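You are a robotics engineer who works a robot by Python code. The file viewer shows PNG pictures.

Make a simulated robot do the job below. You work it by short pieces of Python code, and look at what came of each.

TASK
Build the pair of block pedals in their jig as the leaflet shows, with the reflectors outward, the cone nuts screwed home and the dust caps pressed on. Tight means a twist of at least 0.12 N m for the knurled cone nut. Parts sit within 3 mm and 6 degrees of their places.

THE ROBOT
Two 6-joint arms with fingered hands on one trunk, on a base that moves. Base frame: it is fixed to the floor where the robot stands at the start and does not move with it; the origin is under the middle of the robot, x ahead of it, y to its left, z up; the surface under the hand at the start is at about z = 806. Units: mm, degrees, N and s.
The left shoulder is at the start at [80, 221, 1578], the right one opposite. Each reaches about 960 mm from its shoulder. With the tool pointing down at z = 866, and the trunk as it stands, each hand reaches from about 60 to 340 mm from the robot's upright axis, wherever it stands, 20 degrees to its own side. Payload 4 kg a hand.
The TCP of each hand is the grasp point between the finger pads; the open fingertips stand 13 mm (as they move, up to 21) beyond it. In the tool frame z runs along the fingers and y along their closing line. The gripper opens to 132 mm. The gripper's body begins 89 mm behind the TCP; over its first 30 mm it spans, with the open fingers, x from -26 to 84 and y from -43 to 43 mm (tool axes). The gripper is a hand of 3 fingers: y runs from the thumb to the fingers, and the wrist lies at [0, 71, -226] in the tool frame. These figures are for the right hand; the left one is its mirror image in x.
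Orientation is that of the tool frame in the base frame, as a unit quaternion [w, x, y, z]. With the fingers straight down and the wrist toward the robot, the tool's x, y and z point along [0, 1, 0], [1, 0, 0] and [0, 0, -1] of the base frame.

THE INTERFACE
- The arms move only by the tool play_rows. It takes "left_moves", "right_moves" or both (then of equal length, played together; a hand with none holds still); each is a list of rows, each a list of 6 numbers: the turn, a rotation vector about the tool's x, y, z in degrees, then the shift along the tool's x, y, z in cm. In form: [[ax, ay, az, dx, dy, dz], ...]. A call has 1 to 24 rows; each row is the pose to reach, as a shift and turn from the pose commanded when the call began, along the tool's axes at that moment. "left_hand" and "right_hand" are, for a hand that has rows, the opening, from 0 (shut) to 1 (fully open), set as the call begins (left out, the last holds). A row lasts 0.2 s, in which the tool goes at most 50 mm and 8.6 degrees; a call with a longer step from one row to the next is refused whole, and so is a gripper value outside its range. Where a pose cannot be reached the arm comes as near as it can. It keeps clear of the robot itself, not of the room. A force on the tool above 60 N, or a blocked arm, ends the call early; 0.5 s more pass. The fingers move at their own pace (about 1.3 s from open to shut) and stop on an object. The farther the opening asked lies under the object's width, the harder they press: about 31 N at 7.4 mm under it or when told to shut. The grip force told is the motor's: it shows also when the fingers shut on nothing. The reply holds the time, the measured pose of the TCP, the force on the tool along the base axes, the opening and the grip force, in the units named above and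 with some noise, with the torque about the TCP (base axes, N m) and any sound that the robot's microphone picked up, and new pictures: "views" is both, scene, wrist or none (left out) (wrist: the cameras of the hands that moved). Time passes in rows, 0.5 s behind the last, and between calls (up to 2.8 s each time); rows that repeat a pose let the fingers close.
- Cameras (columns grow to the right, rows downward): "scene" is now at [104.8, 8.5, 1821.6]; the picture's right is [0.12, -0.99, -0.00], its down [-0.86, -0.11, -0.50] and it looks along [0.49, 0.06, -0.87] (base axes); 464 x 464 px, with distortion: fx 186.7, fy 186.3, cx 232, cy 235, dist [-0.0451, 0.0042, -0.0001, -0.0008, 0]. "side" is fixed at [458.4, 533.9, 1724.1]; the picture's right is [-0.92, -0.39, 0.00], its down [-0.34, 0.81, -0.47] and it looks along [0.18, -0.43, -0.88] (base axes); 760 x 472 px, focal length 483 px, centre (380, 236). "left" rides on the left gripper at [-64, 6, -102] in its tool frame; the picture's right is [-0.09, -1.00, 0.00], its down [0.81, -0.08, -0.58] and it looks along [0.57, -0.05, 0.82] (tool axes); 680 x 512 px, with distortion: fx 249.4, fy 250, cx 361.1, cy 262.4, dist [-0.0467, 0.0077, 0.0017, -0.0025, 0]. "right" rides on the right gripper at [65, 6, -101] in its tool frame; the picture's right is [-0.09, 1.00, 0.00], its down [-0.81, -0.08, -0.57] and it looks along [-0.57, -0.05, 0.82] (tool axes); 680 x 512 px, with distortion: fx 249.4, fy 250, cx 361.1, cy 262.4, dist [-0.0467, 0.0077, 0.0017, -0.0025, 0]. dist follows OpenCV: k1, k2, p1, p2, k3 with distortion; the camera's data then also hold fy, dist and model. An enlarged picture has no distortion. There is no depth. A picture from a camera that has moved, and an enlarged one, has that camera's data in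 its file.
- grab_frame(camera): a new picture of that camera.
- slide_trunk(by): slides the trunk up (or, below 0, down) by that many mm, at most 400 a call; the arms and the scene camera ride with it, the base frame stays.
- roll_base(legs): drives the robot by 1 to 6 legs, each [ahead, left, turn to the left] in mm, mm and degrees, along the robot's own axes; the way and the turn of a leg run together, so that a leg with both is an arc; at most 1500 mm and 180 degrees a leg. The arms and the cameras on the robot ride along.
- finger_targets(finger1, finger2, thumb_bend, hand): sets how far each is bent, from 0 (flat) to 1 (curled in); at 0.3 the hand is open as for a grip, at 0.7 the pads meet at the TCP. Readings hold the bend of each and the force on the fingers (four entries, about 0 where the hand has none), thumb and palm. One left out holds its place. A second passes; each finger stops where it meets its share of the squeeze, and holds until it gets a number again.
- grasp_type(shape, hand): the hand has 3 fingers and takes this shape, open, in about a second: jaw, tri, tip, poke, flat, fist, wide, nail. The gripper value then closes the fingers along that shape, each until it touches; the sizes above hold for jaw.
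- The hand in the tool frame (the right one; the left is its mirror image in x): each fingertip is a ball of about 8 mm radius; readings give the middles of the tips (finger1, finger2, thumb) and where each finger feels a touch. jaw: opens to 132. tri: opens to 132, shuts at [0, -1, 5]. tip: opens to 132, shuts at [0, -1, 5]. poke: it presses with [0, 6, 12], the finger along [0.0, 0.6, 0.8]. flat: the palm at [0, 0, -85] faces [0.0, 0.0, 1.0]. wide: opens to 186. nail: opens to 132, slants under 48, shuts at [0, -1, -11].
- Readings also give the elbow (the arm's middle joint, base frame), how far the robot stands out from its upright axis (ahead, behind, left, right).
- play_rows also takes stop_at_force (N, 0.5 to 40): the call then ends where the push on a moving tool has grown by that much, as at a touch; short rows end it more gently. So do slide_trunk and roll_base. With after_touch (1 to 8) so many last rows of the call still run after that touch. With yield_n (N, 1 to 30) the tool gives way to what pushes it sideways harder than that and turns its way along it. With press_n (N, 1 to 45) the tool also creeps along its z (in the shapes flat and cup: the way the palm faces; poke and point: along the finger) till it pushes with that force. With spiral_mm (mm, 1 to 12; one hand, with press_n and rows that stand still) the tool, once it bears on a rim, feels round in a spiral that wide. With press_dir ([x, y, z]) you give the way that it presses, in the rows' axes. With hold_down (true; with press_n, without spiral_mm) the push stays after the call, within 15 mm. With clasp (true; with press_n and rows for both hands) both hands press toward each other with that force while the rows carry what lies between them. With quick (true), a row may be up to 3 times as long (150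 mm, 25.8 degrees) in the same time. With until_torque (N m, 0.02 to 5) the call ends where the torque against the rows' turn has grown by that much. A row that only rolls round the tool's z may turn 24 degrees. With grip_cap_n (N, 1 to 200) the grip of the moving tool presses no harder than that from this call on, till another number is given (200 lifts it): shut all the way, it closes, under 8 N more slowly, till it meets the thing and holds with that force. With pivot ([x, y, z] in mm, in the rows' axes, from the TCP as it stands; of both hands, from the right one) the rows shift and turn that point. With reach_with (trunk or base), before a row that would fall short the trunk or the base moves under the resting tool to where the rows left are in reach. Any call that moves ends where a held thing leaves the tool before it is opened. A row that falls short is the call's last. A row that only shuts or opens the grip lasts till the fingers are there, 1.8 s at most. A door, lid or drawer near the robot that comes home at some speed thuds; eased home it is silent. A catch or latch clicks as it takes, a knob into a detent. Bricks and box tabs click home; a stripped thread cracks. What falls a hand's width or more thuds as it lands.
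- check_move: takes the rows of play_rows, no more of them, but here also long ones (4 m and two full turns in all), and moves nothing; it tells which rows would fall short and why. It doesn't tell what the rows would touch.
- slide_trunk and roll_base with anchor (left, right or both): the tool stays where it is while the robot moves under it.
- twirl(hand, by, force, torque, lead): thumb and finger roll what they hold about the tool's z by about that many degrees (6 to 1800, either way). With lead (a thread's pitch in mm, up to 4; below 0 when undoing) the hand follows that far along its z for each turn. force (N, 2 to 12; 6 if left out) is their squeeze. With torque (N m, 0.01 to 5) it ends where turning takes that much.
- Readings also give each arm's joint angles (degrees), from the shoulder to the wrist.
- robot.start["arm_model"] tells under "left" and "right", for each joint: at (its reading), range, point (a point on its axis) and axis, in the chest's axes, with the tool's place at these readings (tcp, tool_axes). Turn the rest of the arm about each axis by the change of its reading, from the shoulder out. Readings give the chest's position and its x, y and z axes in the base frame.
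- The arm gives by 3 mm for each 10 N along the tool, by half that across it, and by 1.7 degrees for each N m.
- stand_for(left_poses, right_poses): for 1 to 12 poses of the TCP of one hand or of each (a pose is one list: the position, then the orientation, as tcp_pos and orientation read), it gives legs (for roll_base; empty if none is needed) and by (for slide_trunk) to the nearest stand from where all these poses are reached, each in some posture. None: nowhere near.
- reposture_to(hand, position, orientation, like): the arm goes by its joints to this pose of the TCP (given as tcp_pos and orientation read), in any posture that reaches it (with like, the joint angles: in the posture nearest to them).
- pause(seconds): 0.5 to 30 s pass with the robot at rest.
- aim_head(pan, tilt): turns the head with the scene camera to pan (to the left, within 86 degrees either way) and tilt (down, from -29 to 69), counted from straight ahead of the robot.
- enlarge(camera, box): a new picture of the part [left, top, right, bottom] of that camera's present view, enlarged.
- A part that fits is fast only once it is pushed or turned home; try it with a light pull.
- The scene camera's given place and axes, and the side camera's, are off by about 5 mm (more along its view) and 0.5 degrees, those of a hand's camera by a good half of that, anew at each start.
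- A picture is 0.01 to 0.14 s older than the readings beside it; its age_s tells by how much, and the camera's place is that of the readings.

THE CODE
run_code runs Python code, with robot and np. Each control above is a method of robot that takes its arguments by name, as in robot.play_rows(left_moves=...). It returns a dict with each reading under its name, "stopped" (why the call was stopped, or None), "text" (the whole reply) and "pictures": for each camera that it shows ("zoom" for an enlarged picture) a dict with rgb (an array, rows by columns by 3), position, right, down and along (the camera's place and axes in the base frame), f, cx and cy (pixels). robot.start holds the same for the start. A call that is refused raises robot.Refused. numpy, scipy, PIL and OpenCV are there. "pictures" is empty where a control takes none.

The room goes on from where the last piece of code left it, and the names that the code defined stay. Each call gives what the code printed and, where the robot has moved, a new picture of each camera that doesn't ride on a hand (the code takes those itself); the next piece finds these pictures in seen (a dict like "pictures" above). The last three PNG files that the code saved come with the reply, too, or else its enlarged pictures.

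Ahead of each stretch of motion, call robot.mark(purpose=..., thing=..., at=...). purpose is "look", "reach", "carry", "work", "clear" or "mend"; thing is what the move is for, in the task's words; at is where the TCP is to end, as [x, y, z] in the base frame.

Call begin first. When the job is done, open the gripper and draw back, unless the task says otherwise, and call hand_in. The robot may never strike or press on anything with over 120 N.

Request:
begin()

```text
The code runs in /workdir/runs/start0.
time_s: 0.0
left_tcp_pos: [623.3, 271.6, 985.7]
left_orientation: [-0.001, 0.707, 0.707, -0.001]
left_wrist_force: [-0.7, -1.0, 0.4]
left_wrist_torque: [0.02, -0.01, -0.02]
left_finger_gap: 131.8
left_grasp_force: 0.0
left_shape: jaw
left_bend: [0.3, 0.3, 0.3]
left_finger forces: [0.0, 0.0, 0.1, 0.1, 0.0, 0.1]
left_fingertips: [[-12.2, 74.0, 4.9], [12.4, 73.7, 5.5], [0.5, -75.2, 4.1]]
left_joint angles: [4.9, 45.3, 0.0, 29.3, -3.4, -114.3, -5.2]
left_elbow: [373.0, 245.0, 1340.8]
right_tcp_pos: [618.3, -286.7, 985.0]
right_orientation: [-0.001, 0.707, 0.707, 0.0]
right_wrist_force: [1.0, 0.4, 0.3]
right_wrist_torque: [-0.01, -0.02, 0.02]
right_finger_gap: 131.9
right_grasp_force: 0.0
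right_shape: jaw
right_bend: [0.3, 0.3, 0.3]
right_finger forces: [0.1, 0.0, 0.0, 0.1, 0.0, 0.0]
right_fingertips: [[11.8, 74.1, 4.7], [-12.0, 73.8, 4.9], [0.2, -75.0, 4.4]]
right_joint angles: [6.2, 43.2, 0.0, 33.2, -4.4, -116.1, -6.7]
right_elbow: [363.6, -252.0, 1332.6]
trunk travel left (down, up): [-831.0, 9.0]
robot x, y, heading: [3.3, -0.5, -0.2]
stands out: [752.0, 290.0, 315.0, 330.0]
chest position: [5.9, 0.2, 1578.3]
chest axes: [[1.0, 0.0, -0.0038], [0.0, 1.0, 0.0], [0.0038, 0.0, 1.0]]
head pan, tilt: [7.2, 60.0]
at 0 s; pictures: scene, side
```

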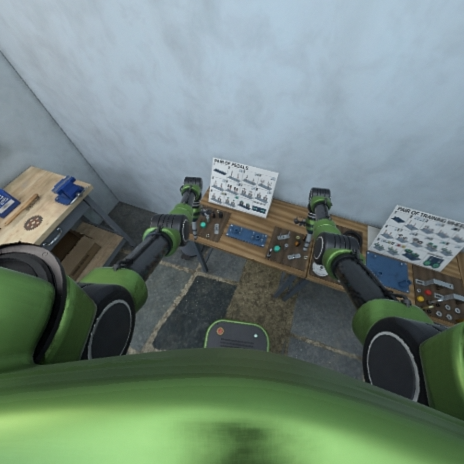

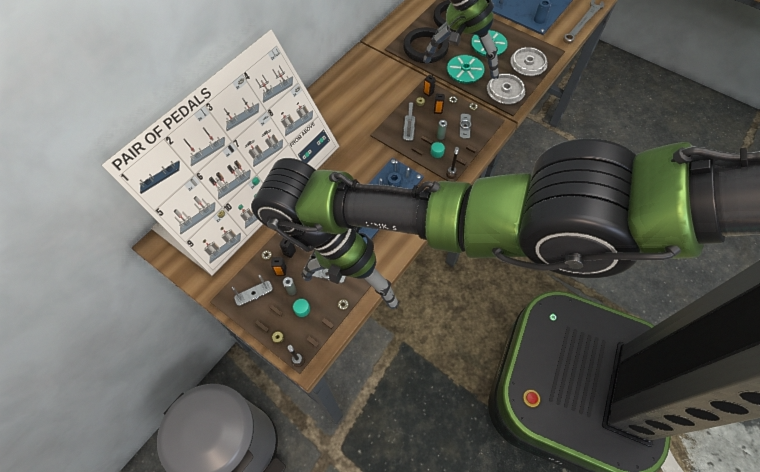

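```python
from PIL import Image
import cv2, json
print(robot.start.keys())
print(robot.start['arm_model'])
def save(p,name):
    Image.fromarray(np.asarray(p['rgb']).astype(np.uint8)).save(name)
r=robot.enlarge(camera='scene',box=[205,150,285,230])
z=r['pictures']['zoom']; print({k:v for k,v in z.items() if k!='rgb'}, z['rgb'].shape)
save(z,'a.png')
r=robot.enlarge(camera='side',box=[100,25,345,280])
save(r['pictures']['zoom'],'b.png')
r=robot.enlarge(camera='scene',box=[180,190,320,290])
save(r['pictures']['zoom'],'c.png')
```

```text
dict_keys(['stopped', 'text', 'time_s', 'left_tcp_pos', 'left_orientation', 'left_wrist_force', 'left_wrist_torque', 'left_finger_gap', 'left_grasp_force', 'left_shape', 'left_bend', 'left_finger forces', 'left_fingertips', 'left_joint angles', 'left_elbow', 'right_tcp_pos', 'right_orientation', 'right_wrist_force', 'right_wrist_torque', 'right_finger_gap', 'right_grasp_force', 'right_shape', 'right_bend', 'right_finger forces', 'right_fingertips', 'right_joint angles', 'right_elbow', 'trunk travel left (down, up)', 'robot x, y, heading', 'stands out', 'chest position', 'chest axes', 'head pan, tilt', 'pictures', 'arm_model'])
{'left': {'at': [4.88, 45.28, 0.0, 29.3, -3.43, -114.3, -5.16], 'range': [[-107.0, 107.0], [-66.0, 124.0], [0.0, 0.0], [2.0, 147.0], [-164.0, 164.0], [-115.0, 115.0], [-172.0, 172.0]], 'point': [[73.6, 220.9, 104.0], [74.0, 220.9, 0.4], [154.0, 227.7, -78.4], [367.0, 245.8, -235.4], [462.3, 253.9, -300.7], [685.9, 273.0, -361.7], [641.3, 273.0, -415.6]], 'axis': [[-0.0038, 0.0, 1.0], [0.0851, -0.9964, 0.0004], [0.0, 0.0, 0.0], [0.0851, -0.9964, 0.0004], [-0.9615, -0.082, 0.2623], [0.0693, -0.9959, -0.0574], [0.6381, 0.0001, 0.77]], 'slides': [False, False, False, False, False, False, False], 'tcp': [616.6, 273.0, -587.8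], 'tool_axes': [[-0.0001, 1.0, 0.0], [1.0, 0.0001, 0.0062], [0.0062, 0.0, -1.0]]}, 'right': {'at': [6.19, 43.2, 0.0, 33.24, -4.41, -116.07, -6.7], 'range': [[-107.0, 107.0], [-66.0, 124.0], [0.0, 0.0], [2.0, 147.0], [-164.0, 164.0], [-115.0, 115.0], [-172.0, 172.0]], 'point': [[73.6, -220.8, 104.0], [74.0, -220.8, 0.4], [150.9, -229.1, -81.3], [357.7, -251.5, -245.9], [454.8, -262.0, -308.0], [679.8, -286.4, -361.7], [635.2, -286.4, -415.6]], 'axis': [[0.0038, 0.0, -1.0], [-0.1079, -0.9942, -0.0004], [0.0, 0.0, 0.0], [-0.1079, -0.9942, -0.0004], [0.9673, -0.1049, -0.2308], [-0.0899, -0.9932, 0.0744], [-0.638, 0.0001, -0.77]], 'slides': [False, False, False, False, False, False, False], 'tcp': [610.5, -286.3, -587.8], 'tool_axes': [[0.0001, 1.0, 0.0001], [1.0, -0.0001, 0.0062], [0.0062, 0.0001, -1.0]]}}
{'position': array([ 104.8,    8.5, 1821.6]), 'right': array([ 1.249e-01, -9.922e-01, -5.000e-04]), 'down': array([-0.8612, -0.1082, -0.4967]), 'along': array([ 0.4927,  0.0625, -0.8679]), 'f': 1064.9, 'cx': 156.3, 'cy': 492.5, 'age_s': 0.095} (464, 464, 3)
at 0 s; pictures: a.png, b.png, c.png
```

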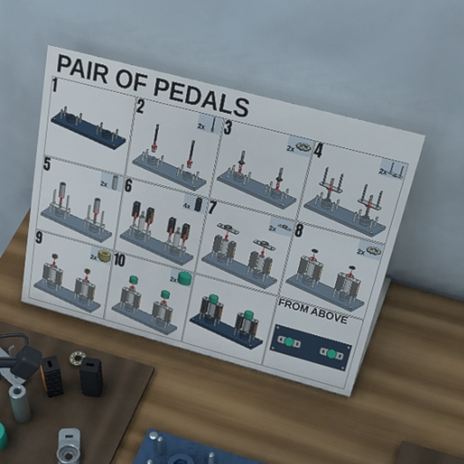

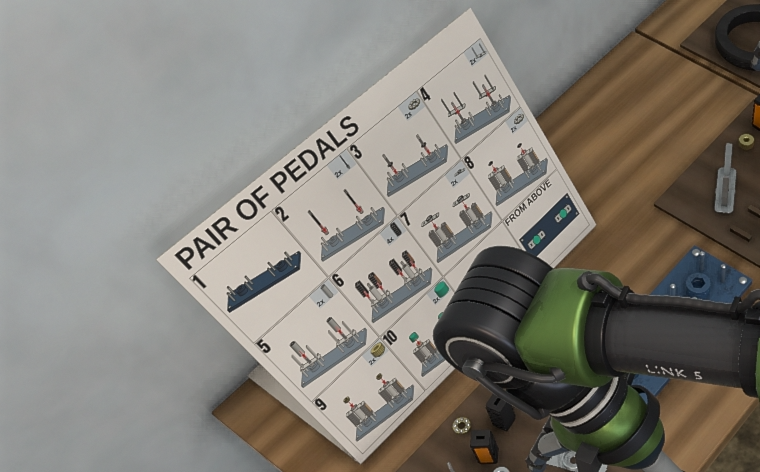

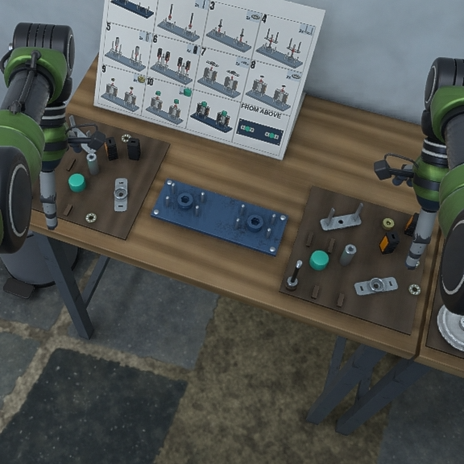

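```python
def zoom(cam,box):
    r=robot.enlarge(camera=cam,box=list(box)); return r['pictures']['zoom']
def grab(cam):
    r=robot.grab_frame(camera=cam); return r['pictures'][cam]
z=zoom('side',[140,100,267,179]); save(z,'a.png')
z=zoom('side',[200,45,327,124]); save(z,'b.png')
z=zoom('side',[165,155,292,234]); save(z,'c.png')
```

```text
at 0 s; pictures: a.png, b.png, c.png
```

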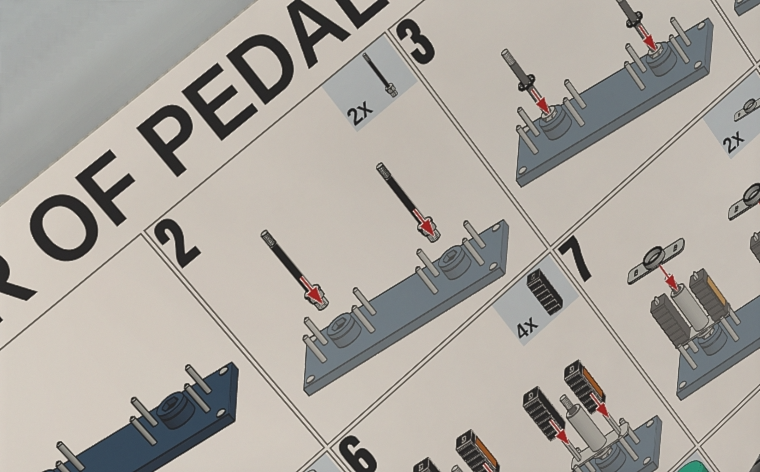

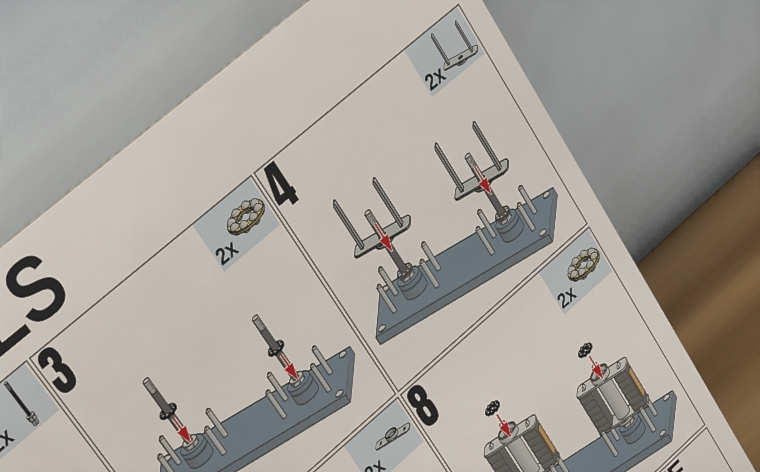

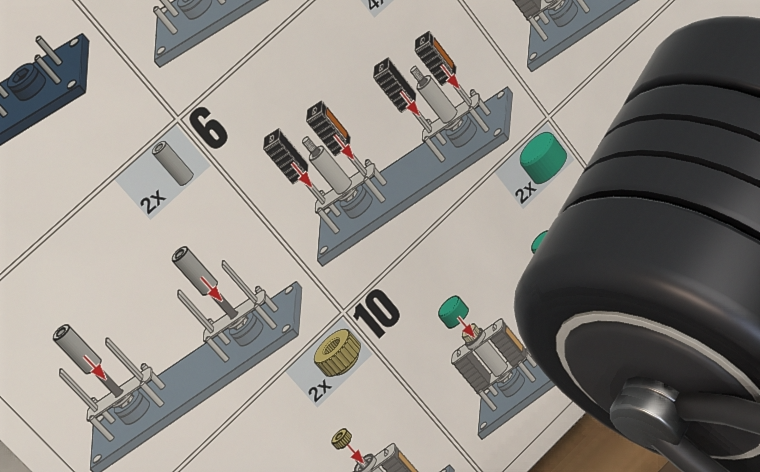

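```python
L=grab('left'); R=grab('right'); save(L,'a.png'); save(R,'b.png')
for p in (L,R): print({k:v for k,v in p.items() if k!='rgb'})
```

```text
{'position': array([ 630.2,  209.3, 1088.1]), 'right': array([-0.9956, -0.0939,  0.0013]), 'down': array([-0.0761,  0.8141,  0.5758]), 'along': array([-0.0551,  0.5731, -0.8177]), 'f': 249.4, 'cx': 361.1, 'cy': 262.4, 'fy': 250.0, 'dist': array([-0.0467,  0.0077,  0.0017, -0.0025,  0.    ]), 'model': 'radial', 'age_s': 0.11}
{'position': array([ 623.1, -222.1, 1087.7]), 'right': array([ 0.9956, -0.0934, -0.0027]), 'down': array([-0.0748, -0.8155,  0.5739]), 'along': array([-0.0557, -0.5712, -0.8189]), 'f': 249.4, 'cx': 361.1, 'cy': 262.4, 'fy': 250.0, 'dist': array([-0.0467,  0.0077,  0.0017, -0.0025,  0.    ]), 'model': 'radial', 'age_s': 0.107}
at 0 s; pictures: a.png, b.png
```

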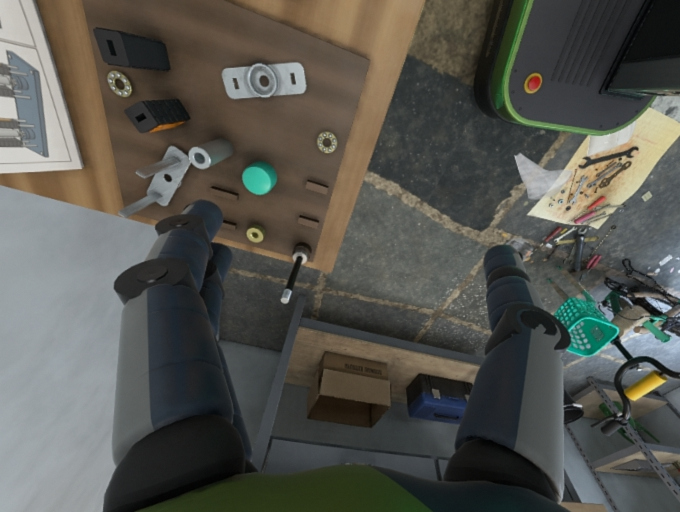

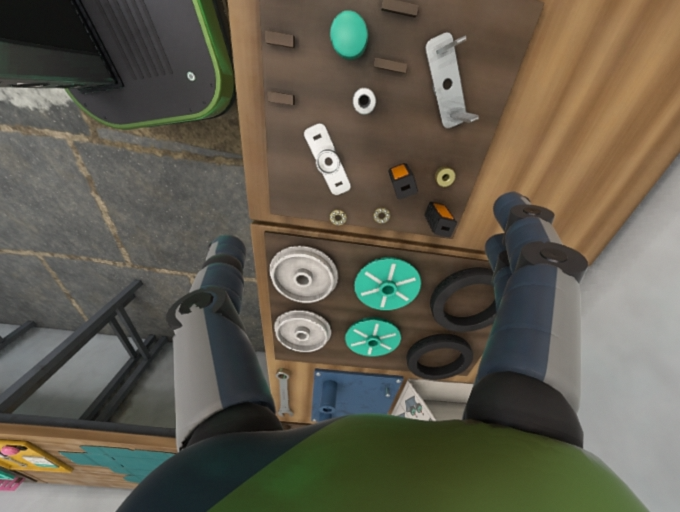

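```python
L0,R0=L,R
Z={}
Z['l1']=zoom('left',[85,15,215,145]); save(Z['l1'],'a.png')
Z['l2']=zoom('left',[205,40,355,170]); save(Z['l2'],'b.png')
Z['l3']=zoom('left',[110,125,260,240]); save(Z['l3'],'c.png')
print([Z[k]['rgb'].shape for k in Z])
```

```text
[(513, 680, 3), (513, 680, 3), (513, 680, 3)]
at 0 s; pictures: a.png, b.png, c.png
```

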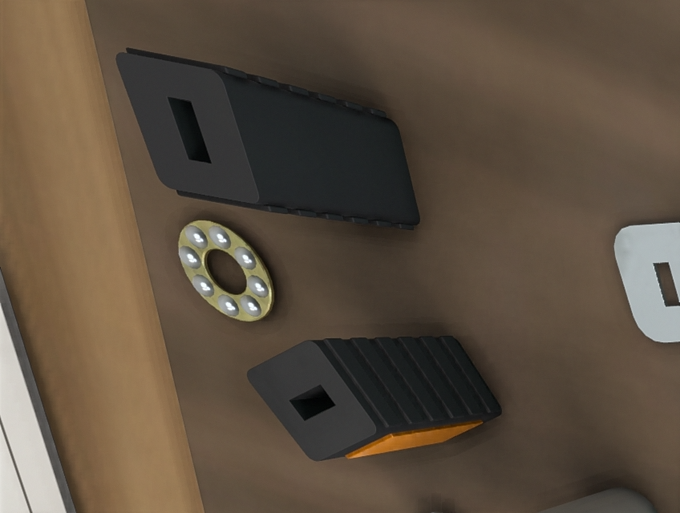

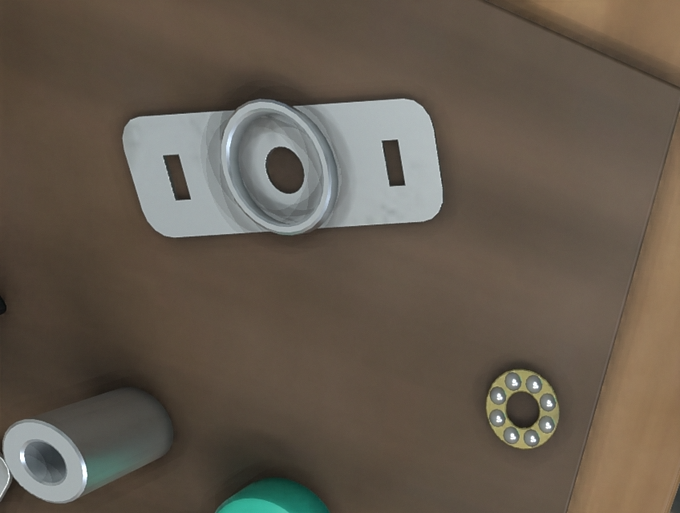

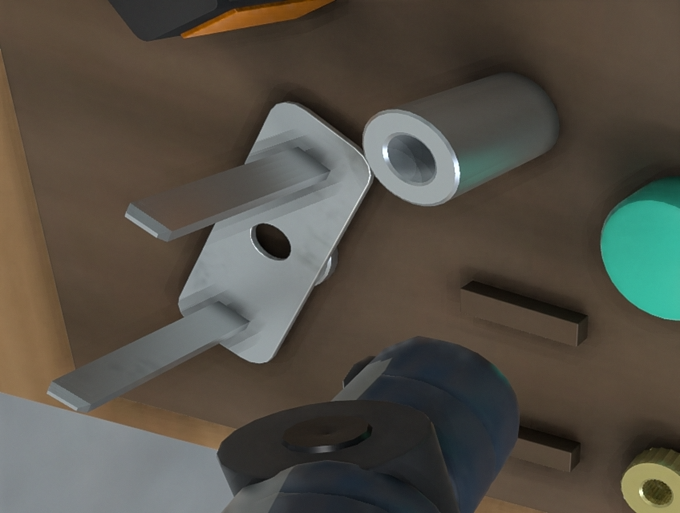

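```python
Z['l4']=zoom('left',[225,205,355,310]); save(Z['l4'],'a.png')
Z['r1']=zoom('right',[290,110,470,245]); save(Z['r1'],'b.png')
Z['r2']=zoom('right',[320,0,500,135]); save(Z['r2'],'c.png')
```

```text
at 0 s; pictures: a.png, b.png, c.png
```

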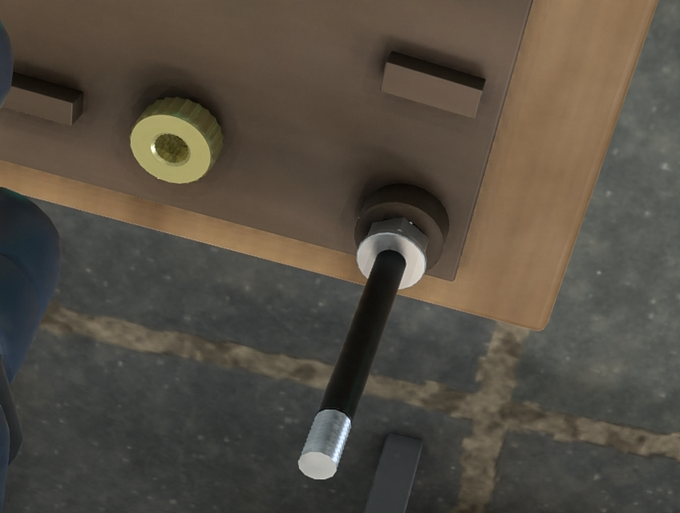

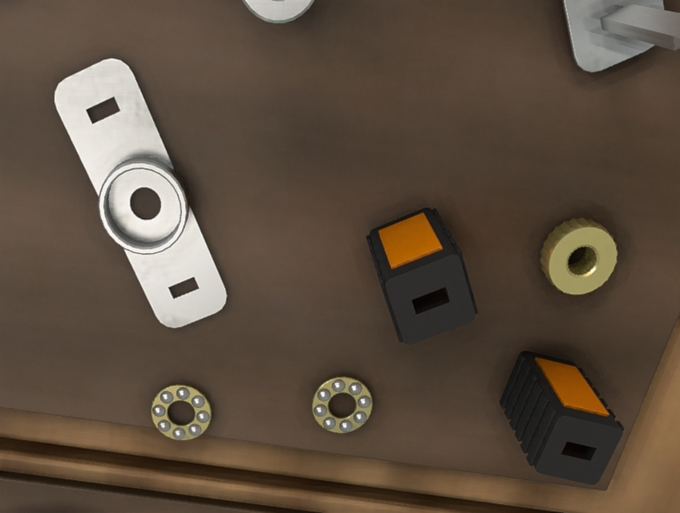

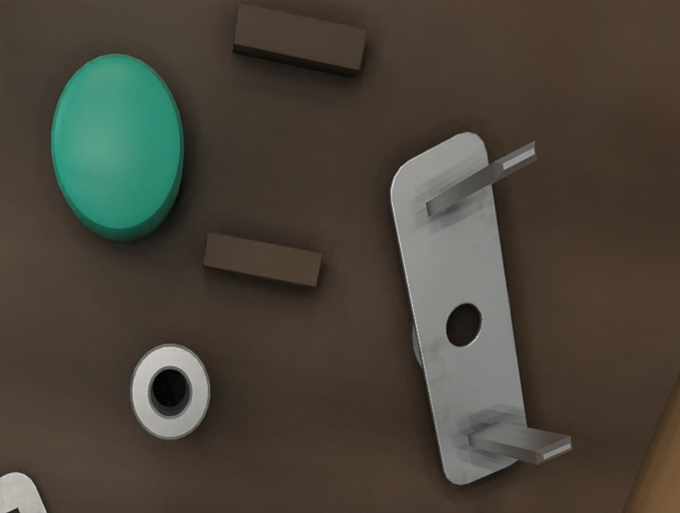

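```python
Z['s1']=zoom('scene',[220,215,275,270]); save(Z['s1'],'a.png')
Z['d1']=zoom('side',[220,245,370,375]); save(Z['d1'],'b.png')
Z['d2']=zoom('side',[365,70,515,200]); save(Z['d2'],'c.png')
```

```text
at 0 s; pictures: a.png, b.png, c.png
```

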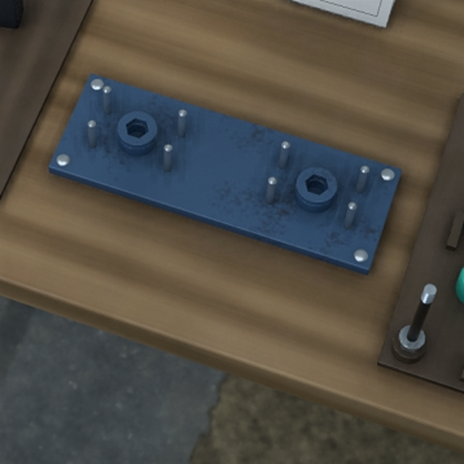

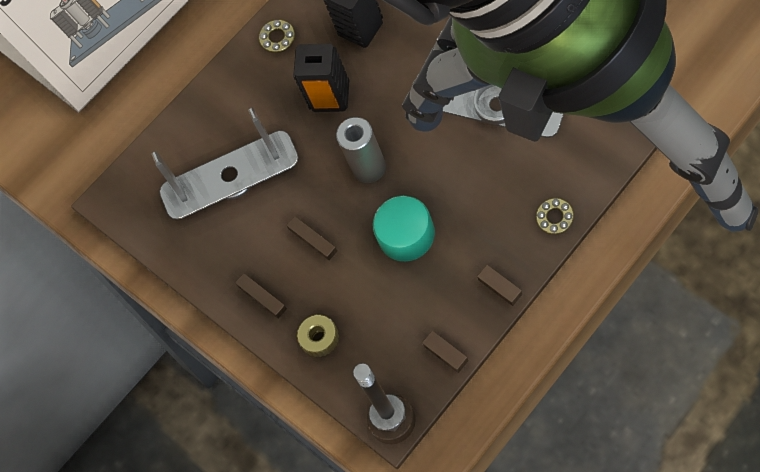

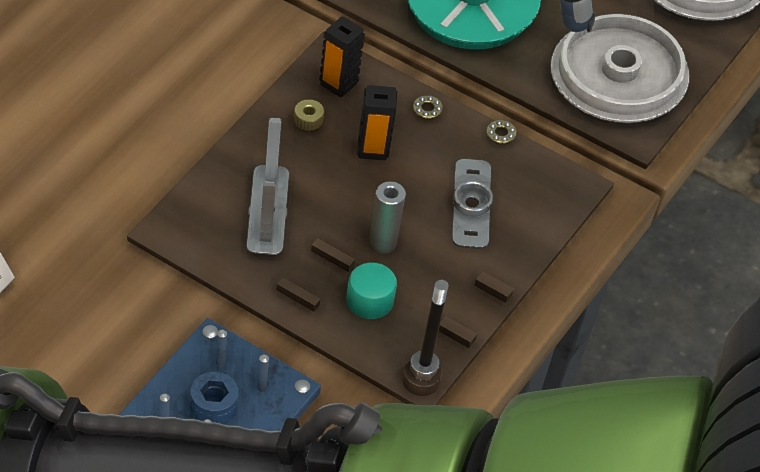

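```python
import time
from scipy.spatial.transform import Rotation as Rot
from scipy.optimize import least_squares
np.set_printoptions(precision=2,suppress=True,linewidth=160)
def camR(p):
    M=np.array([p['right'],p['down'],p['along']],float)
    u,s,vt=np.linalg.svd(M); return u@vt
def Kof(p): return np.array([[p['f'],0,p['cx']],[0,p.get('fy',p['f']),p['cy']],[0,0,1.]])
def Dof(p): return np.array(p['dist'],float) if p.get('dist') is not None else np.zeros(5)
def proj(p,X):
    X=np.atleast_2d(np.array(X,float)); c=(X-p['position'])@camR(p).T
    uv,_=cv2.projectPoints(c.reshape(-1,1,3),np.zeros(3),np.zeros(3),Kof(p),Dof(p)); return uv.reshape(-1,2)
def ray(p,uv):
    uv=np.array(uv,float).reshape(-1,1,2)
    n=cv2.undistortPointsIter(uv,Kof(p),Dof(p),None,None,(3,50,1e-9)).reshape(-1,2)
    d=np.c_[n,np.ones(len(n))]@camR(p); return d/np.linalg.norm(d,axis=1)[:,None]
def onz(p,uv,z):
    d=ray(p,uv); o=np.array(p['position'],float); return (o+d*((z-o[2])/d[:,2])[:,None]).squeeze()
def tri(obs):
    A=np.zeros((3,3));b=np.zeros(3);L=[]
    for p,uv in obs:
        d=ray(p,uv)[0];o=np.array(p['position'],float);M=np.eye(3)-np.outer(d,d);A+=M;b+=M@o;L.append((M,o))
    X=np.linalg.solve(A,b); return X,[float(np.linalg.norm(M@(X-o))) for M,o in L]
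S0=robot.start['pictures']
# leaflet corners in side picture
zs=zoom('side',[100,25,345,280])
c=np.array([[157,260],[470,9],[596,225],[360,463]],float)
d=ray(zs,c); print(proj(S0['side'],zs['position']+d*1000))
boxes=[[x,y,x+127,y+79] for x in (100,160,220) for y in (30,85,140,195)]
tiles=[zoom('side',b) for b in boxes]
W,Hh=2000,1400
out=np.zeros((Hh,W,3),np.uint8)
for t in tiles:
    uv=proj(t,zs['position']+d*1000).astype(np.float32)
    Hm=cv2.getPerspectiveTransform(uv,np.float32([[0,0],[W,0],[W,Hh],[0,Hh]]))
    w=cv2.warpPerspective(t['rgb'].astype(np.uint8),Hm,(W,Hh),flags=cv2.INTER_CUBIC)
    m=cv2.warpPerspective(np.ones(t['rgb'].shape[:2],np.uint8),Hm,(W,Hh),flags=cv2.INTER_NEAREST)
    m=cv2.erode(m,np.ones((7,7),np.uint8))>0
    out[m]=w[m]
Image.fromarray(out[150:1000,:1050]).save('a.png');Image.fromarray(out[150:1000,950:]).save('b.png')
zs2=zoom('scene',[208,165,278,222])
Image.fromarray(cv2.resize(zs2['rgb'].astype(np.uint8),None,fx=2.2,fy=2.2,interpolation=cv2.INTER_CUBIC)).save('c.png')
```

```text
[[102.03 165.44]
 [271.14  29.83]
 [339.21 146.53]
 [211.71 275.12]]
at 0 s; pictures: a.png, b.png, c.png
```

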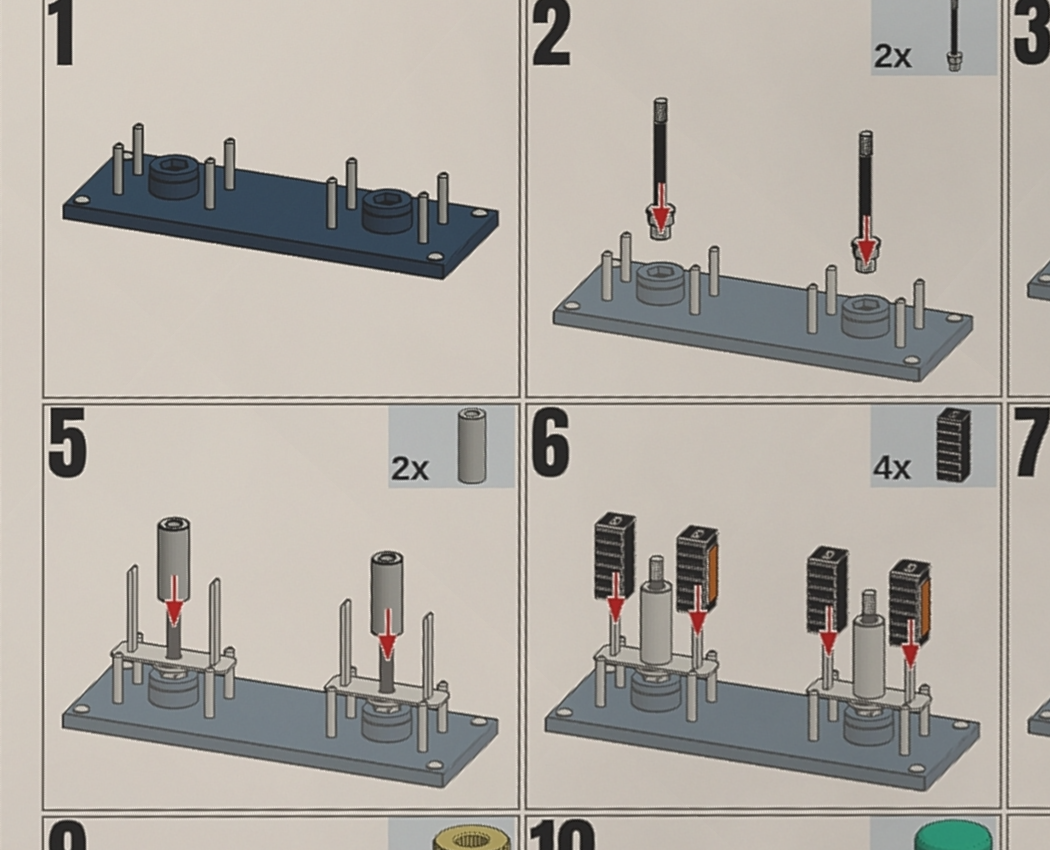

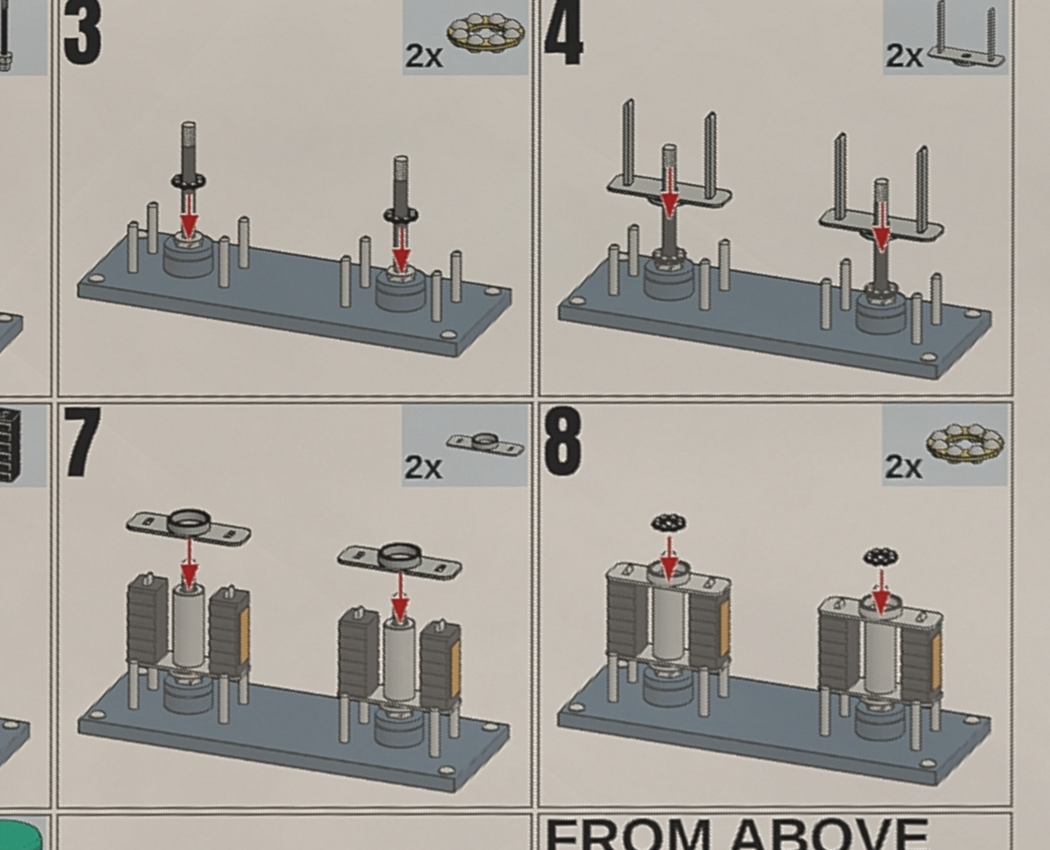

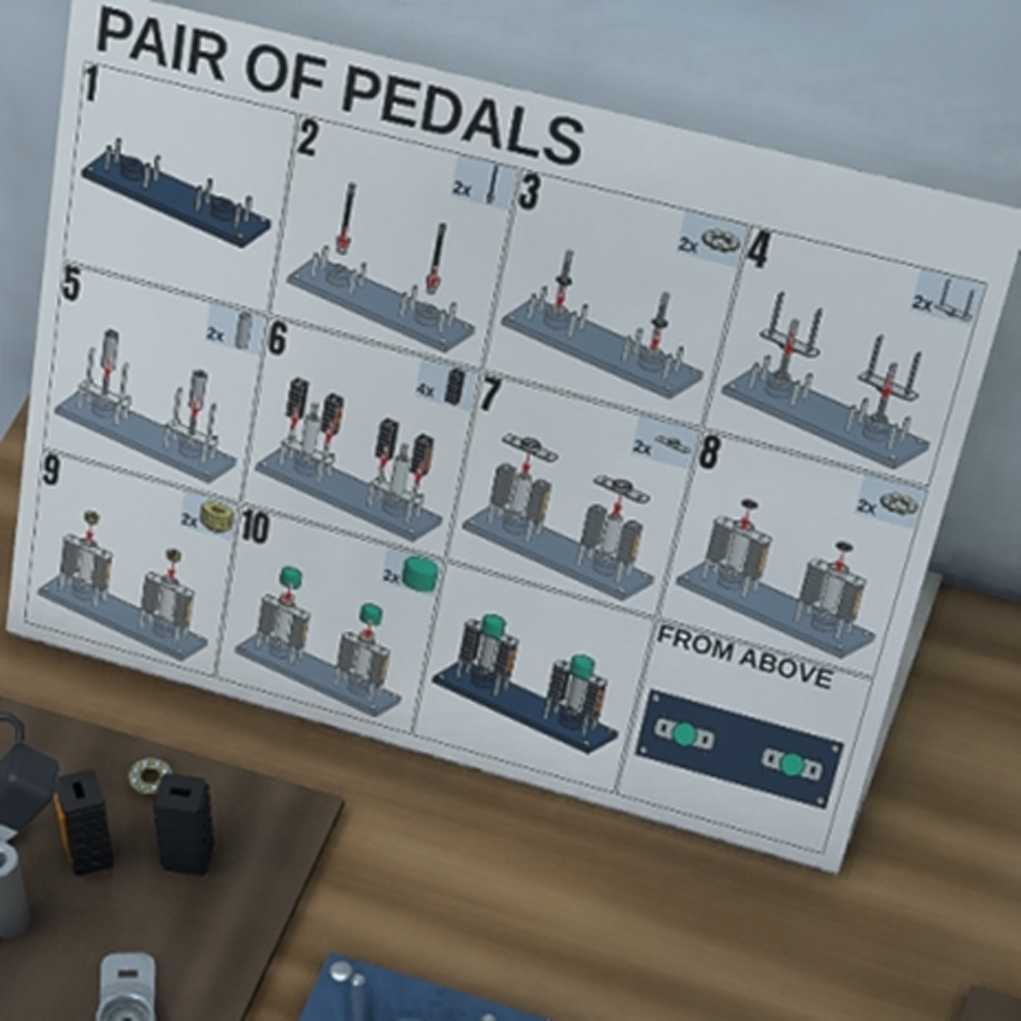

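```python
obs0={
'Lbarrel':[('l3',(410,158)),('d1',(354,133))],
'Linner':[('l3',(271,241)),('d1',(229,174))],
'Lbar1':[('l3',(144,224)),('d1',(252,110))],
'Lbar2':[('l3',(65,398)),('d1',(155,154))],
'Lnut':[('l4',(171,148)),('d1',(316,333))],
'Lspin':[('l4',(317,465)),('d1',(362,372))],
'LringA':[('l2',(523,409)),('d1',(555,216))],
'LringB':[('l1',(226,271)),('d1',(277,36))],
'Lblk1':[('l1',(312,403)),('d1',(314,59))],
'Lcorner':[('l4',(455,280)),('d1',(398,466))],
'Router':[('r1',(145,203)),('d2',(472,202))],
'RringA':[('r1',(181,412)),('d2',(501,131))],
'RringB':[('r1',(342,405)),('d2',(428,107))],
'Rblk1':[('r1',(431,300)),('d2',(380,96))],
'Rblk2':[('r1',(578,451)),('d2',(343,27))],
'Rnut':[('r1',(582,261)),('d2',(309,110))],
'Rbarrel':[('r2',(170,391)),('d2',(390,191))],
'Rbar1':[('r2',(556,452)),('d2',(274,119))],
'Rspin':[('s1',(429,291)),('d2',(441,286))],
'JR':[('s1',(316,184)),('d2',(214,393))],
'Jpin1':[('s1',(364,170)),('d2',(222,333))],
'Jpin2':[('s1',(352,205)),('d2',(264,358))],
'Jpin3':[('s1',(285,145)),('d2',(165,398))],
'Jsc1':[('s1',(387,174)),('d2',(210,331))],
'Jsc2':[('s1',(361,256)),('d2',(302,386))],
}
P0={}
for k,v in obs0.items():
    X,e=tri([(Z[n],uv) for n,uv in v]); P0[k]=X; print(k,X,np.round(e,1))
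print('JL',onz(Z['s1'],(137,129),P0['JR'][2]))
for uv in [(107,89),(92,124),(182,113),(168,148),(285,145),(272,180),(364,170),(352,205)]: print(onz(Z['s1'],uv,P0['Jpin1'][2]))
Z['s2']=zoom('scene',[188,200,238,250]); save(Z['s2'],'a.png')
Z['s3']=zoom('scene',[262,222,322,282]); save(Z['s3'],'b.png')
Z['s4']=zoom('scene',[224,220,270,256]); save(Z['s4'],'c.png')
```

```text
Lbarrel [762.91 270.24 862.94] [2. 2.]
Linner [829.68 305.3  819.52] [1.6 1.6]
Lbar1 [812.46 283.96 875.68] [0.5 0.5]
Lbar2 [847.3  324.81 873.86] [0.4 0.4]
Lnut [742.35 366.63 822.83] [2. 2.]
Lspin [687.76 390.3  905.47] [2.2 2.2]
LringA [657.4  256.56 810.29] [2.8 2.8]
LringB [845.58 221.25 820.57] [1.3 1.3]
Lblk1 [801.13 241.39 866.18] [1.4 1.4]
Lcorner [674.66 409.84 809.29] [2.3 2.3]
Router [ 577.2  -285.62  798.59] [3.2 3.2]
RringA [ 578.15 -354.75  797.72] [3.1 3.1]
RringB [ 632.69 -355.56  799.64] [3.3 3.3]
Rblk1 [ 655.28 -303.69  851.4 ] [2.6 2.6]
Rblk2 [ 696.41 -346.78  858.75] [1.4 1.4]
Rnut [ 704.21 -307.97  815.43] [2.6 2.6]
Rbarrel [ 622.08 -229.21  850.32] [2.6 2.6]
Rbar1 [ 709.18 -247.81  862.99] [2. 2.]
Rspin [ 565.66 -147.35  883.87] [6. 6.]
JR [682.3  -75.28 803.79] [6.9 6.9]
Jpin1 [ 690.17 -108.78  820.07] [5.9 5.9]
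Jpin2 [ 658.79 -100.94  820.73] [6.5 6.5]
Jpin3 [705.01 -49.68 818.45] [6.2 6.2]
Jsc1 [ 706.4  -129.57  789.18] [6.6 6.6]
Jsc2 [ 635.33 -113.07  787.42] [6.7 6.7]
JL [720.43  59.16 803.79]
[743.05  85.01 820.07]
[710.73  92.33 820.07]
[728.8   26.34 820.07]
[697.05  33.62 820.07]
[710.48 -52.48 820.07]
[679.43 -45.01 820.07]
[ 696.33 -111.7   820.07]
[ 665.83 -104.27  820.07]
at 0 s; pictures: a.png, b.png, c.png
```

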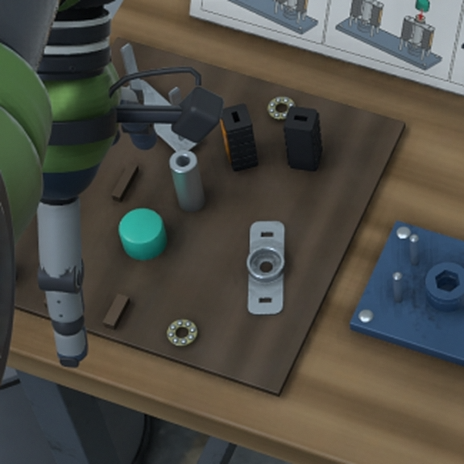

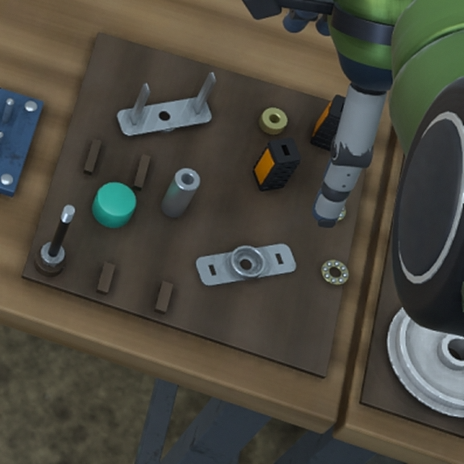

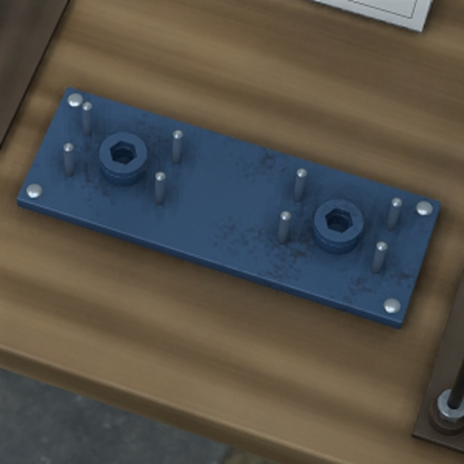

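```python
Z['d3']=zoom('side',[290,240,417,319]); save(Z['d3'],'a.png')
Z['d4']=zoom('side',[400,5,527,84]); save(Z['d4'],'b.png')
print(robot.start['text'])
def T_of(r,h):
    q=r[h+'_orientation']; return np.array(r[h+'_tcp_pos'],float),Rot.from_quat([q[1],q[2],q[3],q[0]]).as_matrix()
for h,zn in(('left','d3'),('right','d4')):
    p,Rm=T_of(robot.start,h); tips=p+np.array(robot.start[h+'_fingertips'])@Rm.T
    print(h,tips,proj(Z[zn],tips))
    print(proj(Z['s2' if h=='left' else 's3'],tips))
    print(proj(L0 if h=='left' else R0,tips))
Z['l5']=zoom('left',[100,180,300,400]); save(Z['l5'],'c.png')
```

```text
time_s: 0.0
left_tcp_pos: [623.3, 271.6, 985.7]
left_orientation: [-0.001, 0.707, 0.707, -0.001]
left_wrist_force: [-0.7, -1.0, 0.4]
left_wrist_torque: [0.02, -0.01, -0.02]
left_finger_gap: 131.8
left_grasp_force: 0.0
left_shape: jaw
left_bend: [0.3, 0.3, 0.3]
left_finger forces: [0.0, 0.0, 0.1, 0.1, 0.0, 0.1]
left_fingertips: [[-12.2, 74.0, 4.9], [12.4, 73.7, 5.5], [0.5, -75.2, 4.1]]
left_joint angles: [4.9, 45.3, 0.0, 29.3, -3.4, -114.3, -5.2]
left_elbow: [373.0, 245.0, 1340.8]
right_tcp_pos: [618.3, -286.7, 985.0]
right_orientation: [-0.001, 0.707, 0.707, 0.0]
right_wrist_force: [1.0, 0.4, 0.3]
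right_wrist_torque: [-0.01, -0.02, 0.02]
right_finger_gap: 131.9
right_grasp_force: 0.0
right_shape: jaw
right_bend: [0.3, 0.3, 0.3]
right_finger forces: [0.1, 0.0, 0.0, 0.1, 0.0, 0.0]
right_fingertips: [[11.8, 74.1, 4.7], [-12.0, 73.8, 4.9], [0.2, -75.0, 4.4]]
right_joint angles: [6.2, 43.2, 0.0, 33.2, -4.4, -116.1, -6.7]
right_elbow: [363.6, -252.0, 1332.6]
trunk travel left (down, up): [-831.0, 9.0]
robot x, y, heading: [3.3, -0.5, -0.2]
stands out: [752.0, 290.0, 315.0, 330.0]
chest position: [5.9, 0.2, 1578.3]
chest axes: [[1.0, 0.0, -0.0038], [0.0, 1.0, 0.0], [0.0038, 0.0, 1.0]]
head pan, tilt: [7.2, 60.0]
left [[697.29 259.4  980.59]
 [696.98 284.   979.99]
 [548.09 272.1  981.81]] [[136.48 133.25]
 [ 98.42 208.05]
 [606.87 363.27]]
[[118.03 126.48]
 [ 78.04 123.36]
 [ 40.   337.43]]
[[205.35 205.56]
 [218.61 249.93]
 [506.31 255.19]]
right [[ 692.39 -274.89  980.21]
 [ 692.09 -298.69  979.98]
 [ 543.29 -286.49  980.71]] [[148.66 312.61]
 [171.84 271.02]
 [553.35 405.1 ]]
[[273.04  19.98]
 [307.05  24.03]
 [302.47 210.6 ]]
[[518.82 211.75]
 [506.31 253.88]
 [220.92 256.94]]
at 0 s; pictures: a.png, b.png, c.png
```

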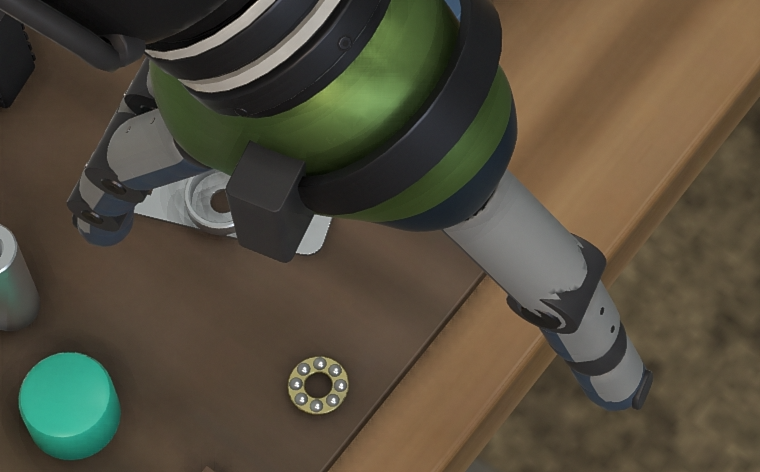

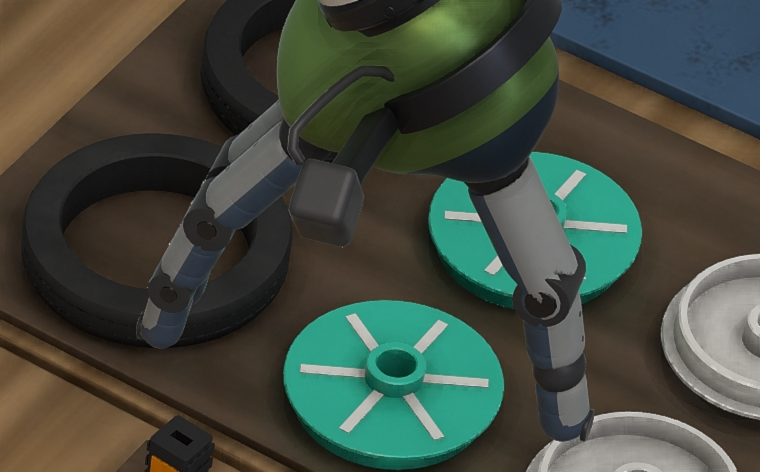

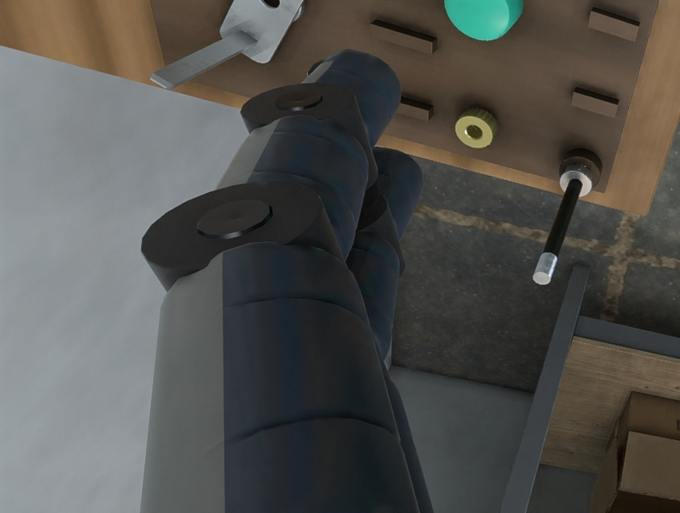

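```python
camof=lambda n:{'l':'left','r':'right','s':'scene','d':'side'}[n[0]]
add={
'Lbarrel':[('s2',(183,160))],'LringA':[('s2',(182,332))],'LringB':[('s2',(281,107))],'Lblk1':[('s2',(237,116))],
'Lblk2':[('s2',(303,117)),('l1',(189,130))],'Louter':[('s2',(265,267)),('l2',(285,170)),('d3',(224,201))],
'Lslot1':[('s2',(266,234)),('l2',(177,177))],'Lslot2':[('s2',(265,300)),('l2',(394,162))],
'Lcorner2':[('s2',(279,393)),('l2',(680,88))],
'Router':[('s3',(246,264))],'RringA':[('s3',(335,272))],'Rblk1':[('s3',(285,150))],'Rnut':[('s3',(274,118))],'Rbarrel':[('s3',(186,179))],
'Rbar1':[('s3',(212,74))],'Rinner':[('s3',(165,116)),('r2',(464,325))],'Rbar2':[('s3',(146,85)),('r2',(520,156))],
'Rslot1':[('s3',(212,270)),('r1',(103,110)),('d2',(471,233))],'Rslot2':[('s3',(279,258)),('r1',(183,287)),('d2',(472,171))],
'Rcorner':[('s3',(325,374)),('d2',(612,184))],'Rcorner2':[('s3',(101,33)),('d2',(128,239))],
}
for k,v in add.items(): obs0.setdefault(k,[]).extend(v)
obs0['Lcap']=[('s2',(142,229)),('d1',(403,221))]
obs0['Rcap']=[('s3',(115,201)),('d2',(372,282))]
tipsW={}
for h in('left','right'):
    p,Rm=T_of(robot.start,h); tipsW[h]=p+np.array(robot.start[h+'_fingertips'])@Rm.T
fixed=[('d4',(160,329),tipsW['right'][0]),('d4',(562,418),tipsW['right'][2]),('d3',(103,221),tipsW['left'][1]),('d3',(614,383),tipsW['left'][2]),
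 ('s2',(72,352),tipsW['left'][2]),('s3',(327,214),tipsW['right'][2])]
cams=['left','right','scene','side']
def corr(p,c):
    q=dict(p); M=camR(p); Rn=Rot.from_rotvec(np.radians(c[3:])).as_matrix()@M   # in camera axes
    q['position']=np.array(p['position'])+c[:3]@M; q['right'],q['down'],q['along']=Rn; return q
names=list(obs0)
X0=np.array([tri([(Z[n],uv) for n,uv in obs0[k]])[0] for k in names])
def res(x):
    C=x[:24].reshape(4,6); X=x[24:].reshape(-1,3); out=[]
    ZZ={n:corr(Z[n],C[cams.index(camof(n))]) for n in Z}
    for k,Xk in zip(names,X):
        for n,uv in obs0[k]: out+=list((proj(ZZ[n],Xk)[0]-uv)/1.2)
    for n,uv,Xk in fixed: out+=list((proj(ZZ[n],Xk)[0]-uv)/3)
    for i in range(4):
        s=0.55 if i<2 else 1
        out+=list(C[i,:3]/(s*np.array([3,3,6])))+list(C[i,3:]/(0.35*s))
    g=lambda k:X[names.index(k)]
    for a,b in[('LringA','LringB'),('LringA','RringA'),('RringA','RringB'),('Lnut','Rnut'),('Lbarrel','Rbarrel'),('Lblk1','Rblk1'),('Lblk2','Rblk2'),('Lblk1','Lblk2'),('Lspin','Rspin'),('Lcap','Rcap'),('Lcorner','Rcorner'),('Lcorner2','Rcorner2'),('Lcorner','Lcorner2'),('Linner','Rinner'),('Louter','Router'),('Lbar1','Rbar1'),('Lbar1','Lbar2'),('Rbar1','Rbar2'),('Jpin1','Jpin2'),('Jpin1','Jpin3')]:
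        out.append((g(a)[2]-g(b)[2])/0.4)
    return np.array(out)
s=least_squares(res,np.r_[np.zeros(24),X0.ravel()],loss='soft_l1')
C0=s.x[:24].reshape(4,6); print(C0, s.cost)
P0={k:x for k,x in zip(names,s.x[24:].reshape(-1,3))}
for k in names: print(k,P0[k])
ZC={n:corr(Z[n],C0[cams.index(camof(n))]) for n in Z}
for n,uv,Xk in fixed: print(n,proj(ZC[n],Xk)[0]-uv)
```

```text
[[  2.09  -2.34  -4.01  -0.08   0.13  -0.13]
 [ -0.58   2.75 -10.24   0.13   0.02   0.1 ]
 [ -2.6   -3.06  -4.06  -0.12   0.79  -0.49]
 [  2.56  -1.04   1.69  -0.23   0.33   0.08]] 31.883919443171262
Lbarrel [767.24 266.16 859.14]
Linner [835.13 301.72 814.98]
Lbar1 [817.84 280.91 870.63]
Lbar2 [851.99 322.11 870.6 ]
Lnut [744.86 363.4  821.62]
Lspin [689.53 387.36 905.71]
LringA [658.93 252.46 811.93]
LringB [854.13 215.49 811.95]
Lblk1 [807.97 236.62 859.42]
Lcorner [676.44 406.62 809.02]
Router [ 579.94 -280.8   811.32]
RringA [ 580.97 -348.2   811.95]
RringB [ 635.15 -350.48  811.92]
Rblk1 [ 657.69 -300.96  859.41]
Rblk2 [ 700.68 -349.19  859.43]
Rnut [ 707.5  -306.34  821.64]
Rbarrel [ 624.   -225.55  859.19]
Rbar1 [ 711.71 -245.05  870.64]
Rspin [ 563.22 -129.67  905.61]
JR [676.63 -57.96 829.3 ]
Jpin1 [684.67 -91.03 844.57]
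Jpin2 [654.14 -83.6  844.59]
Jpin3 [698.56 -32.77 844.56]
Jsc1 [ 700.44 -111.03  814.53]
Jsc2 [631.08 -95.02 812.65]
Lblk2 [812.04 191.3  859.4 ]
Louter [717.64 204.36 811.29]
Lslot1 [743.61 208.1  813.  ]
Lslot2 [690.89 200.3  811.67]
Lcorner2 [622.87 179.91 808.86]
Rinner [ 703.77 -219.44  814.97]
Rbar2 [ 695.8  -193.08  870.65]
Rslot1 [ 572.27 -255.11  811.25]
Rslot2 [ 587.8  -306.11  812.47]
Rcorner [ 497.98 -335.59  809.01]
Rcorner2 [ 781.8  -166.14  808.78]
Lcap [729.55 291.97 826.93]
Rcap [ 615.53 -178.21  826.95]
d4 [-0.03 -2.45]
d4 [3.32 0.77]
d3 [1.99 1.97]
d3 [-0.18 -3.25]
s2 [-1.   -2.55]
s3 [ 0.46 -0.25]
at 0 s; pictures: none, as the robot has not moved
```

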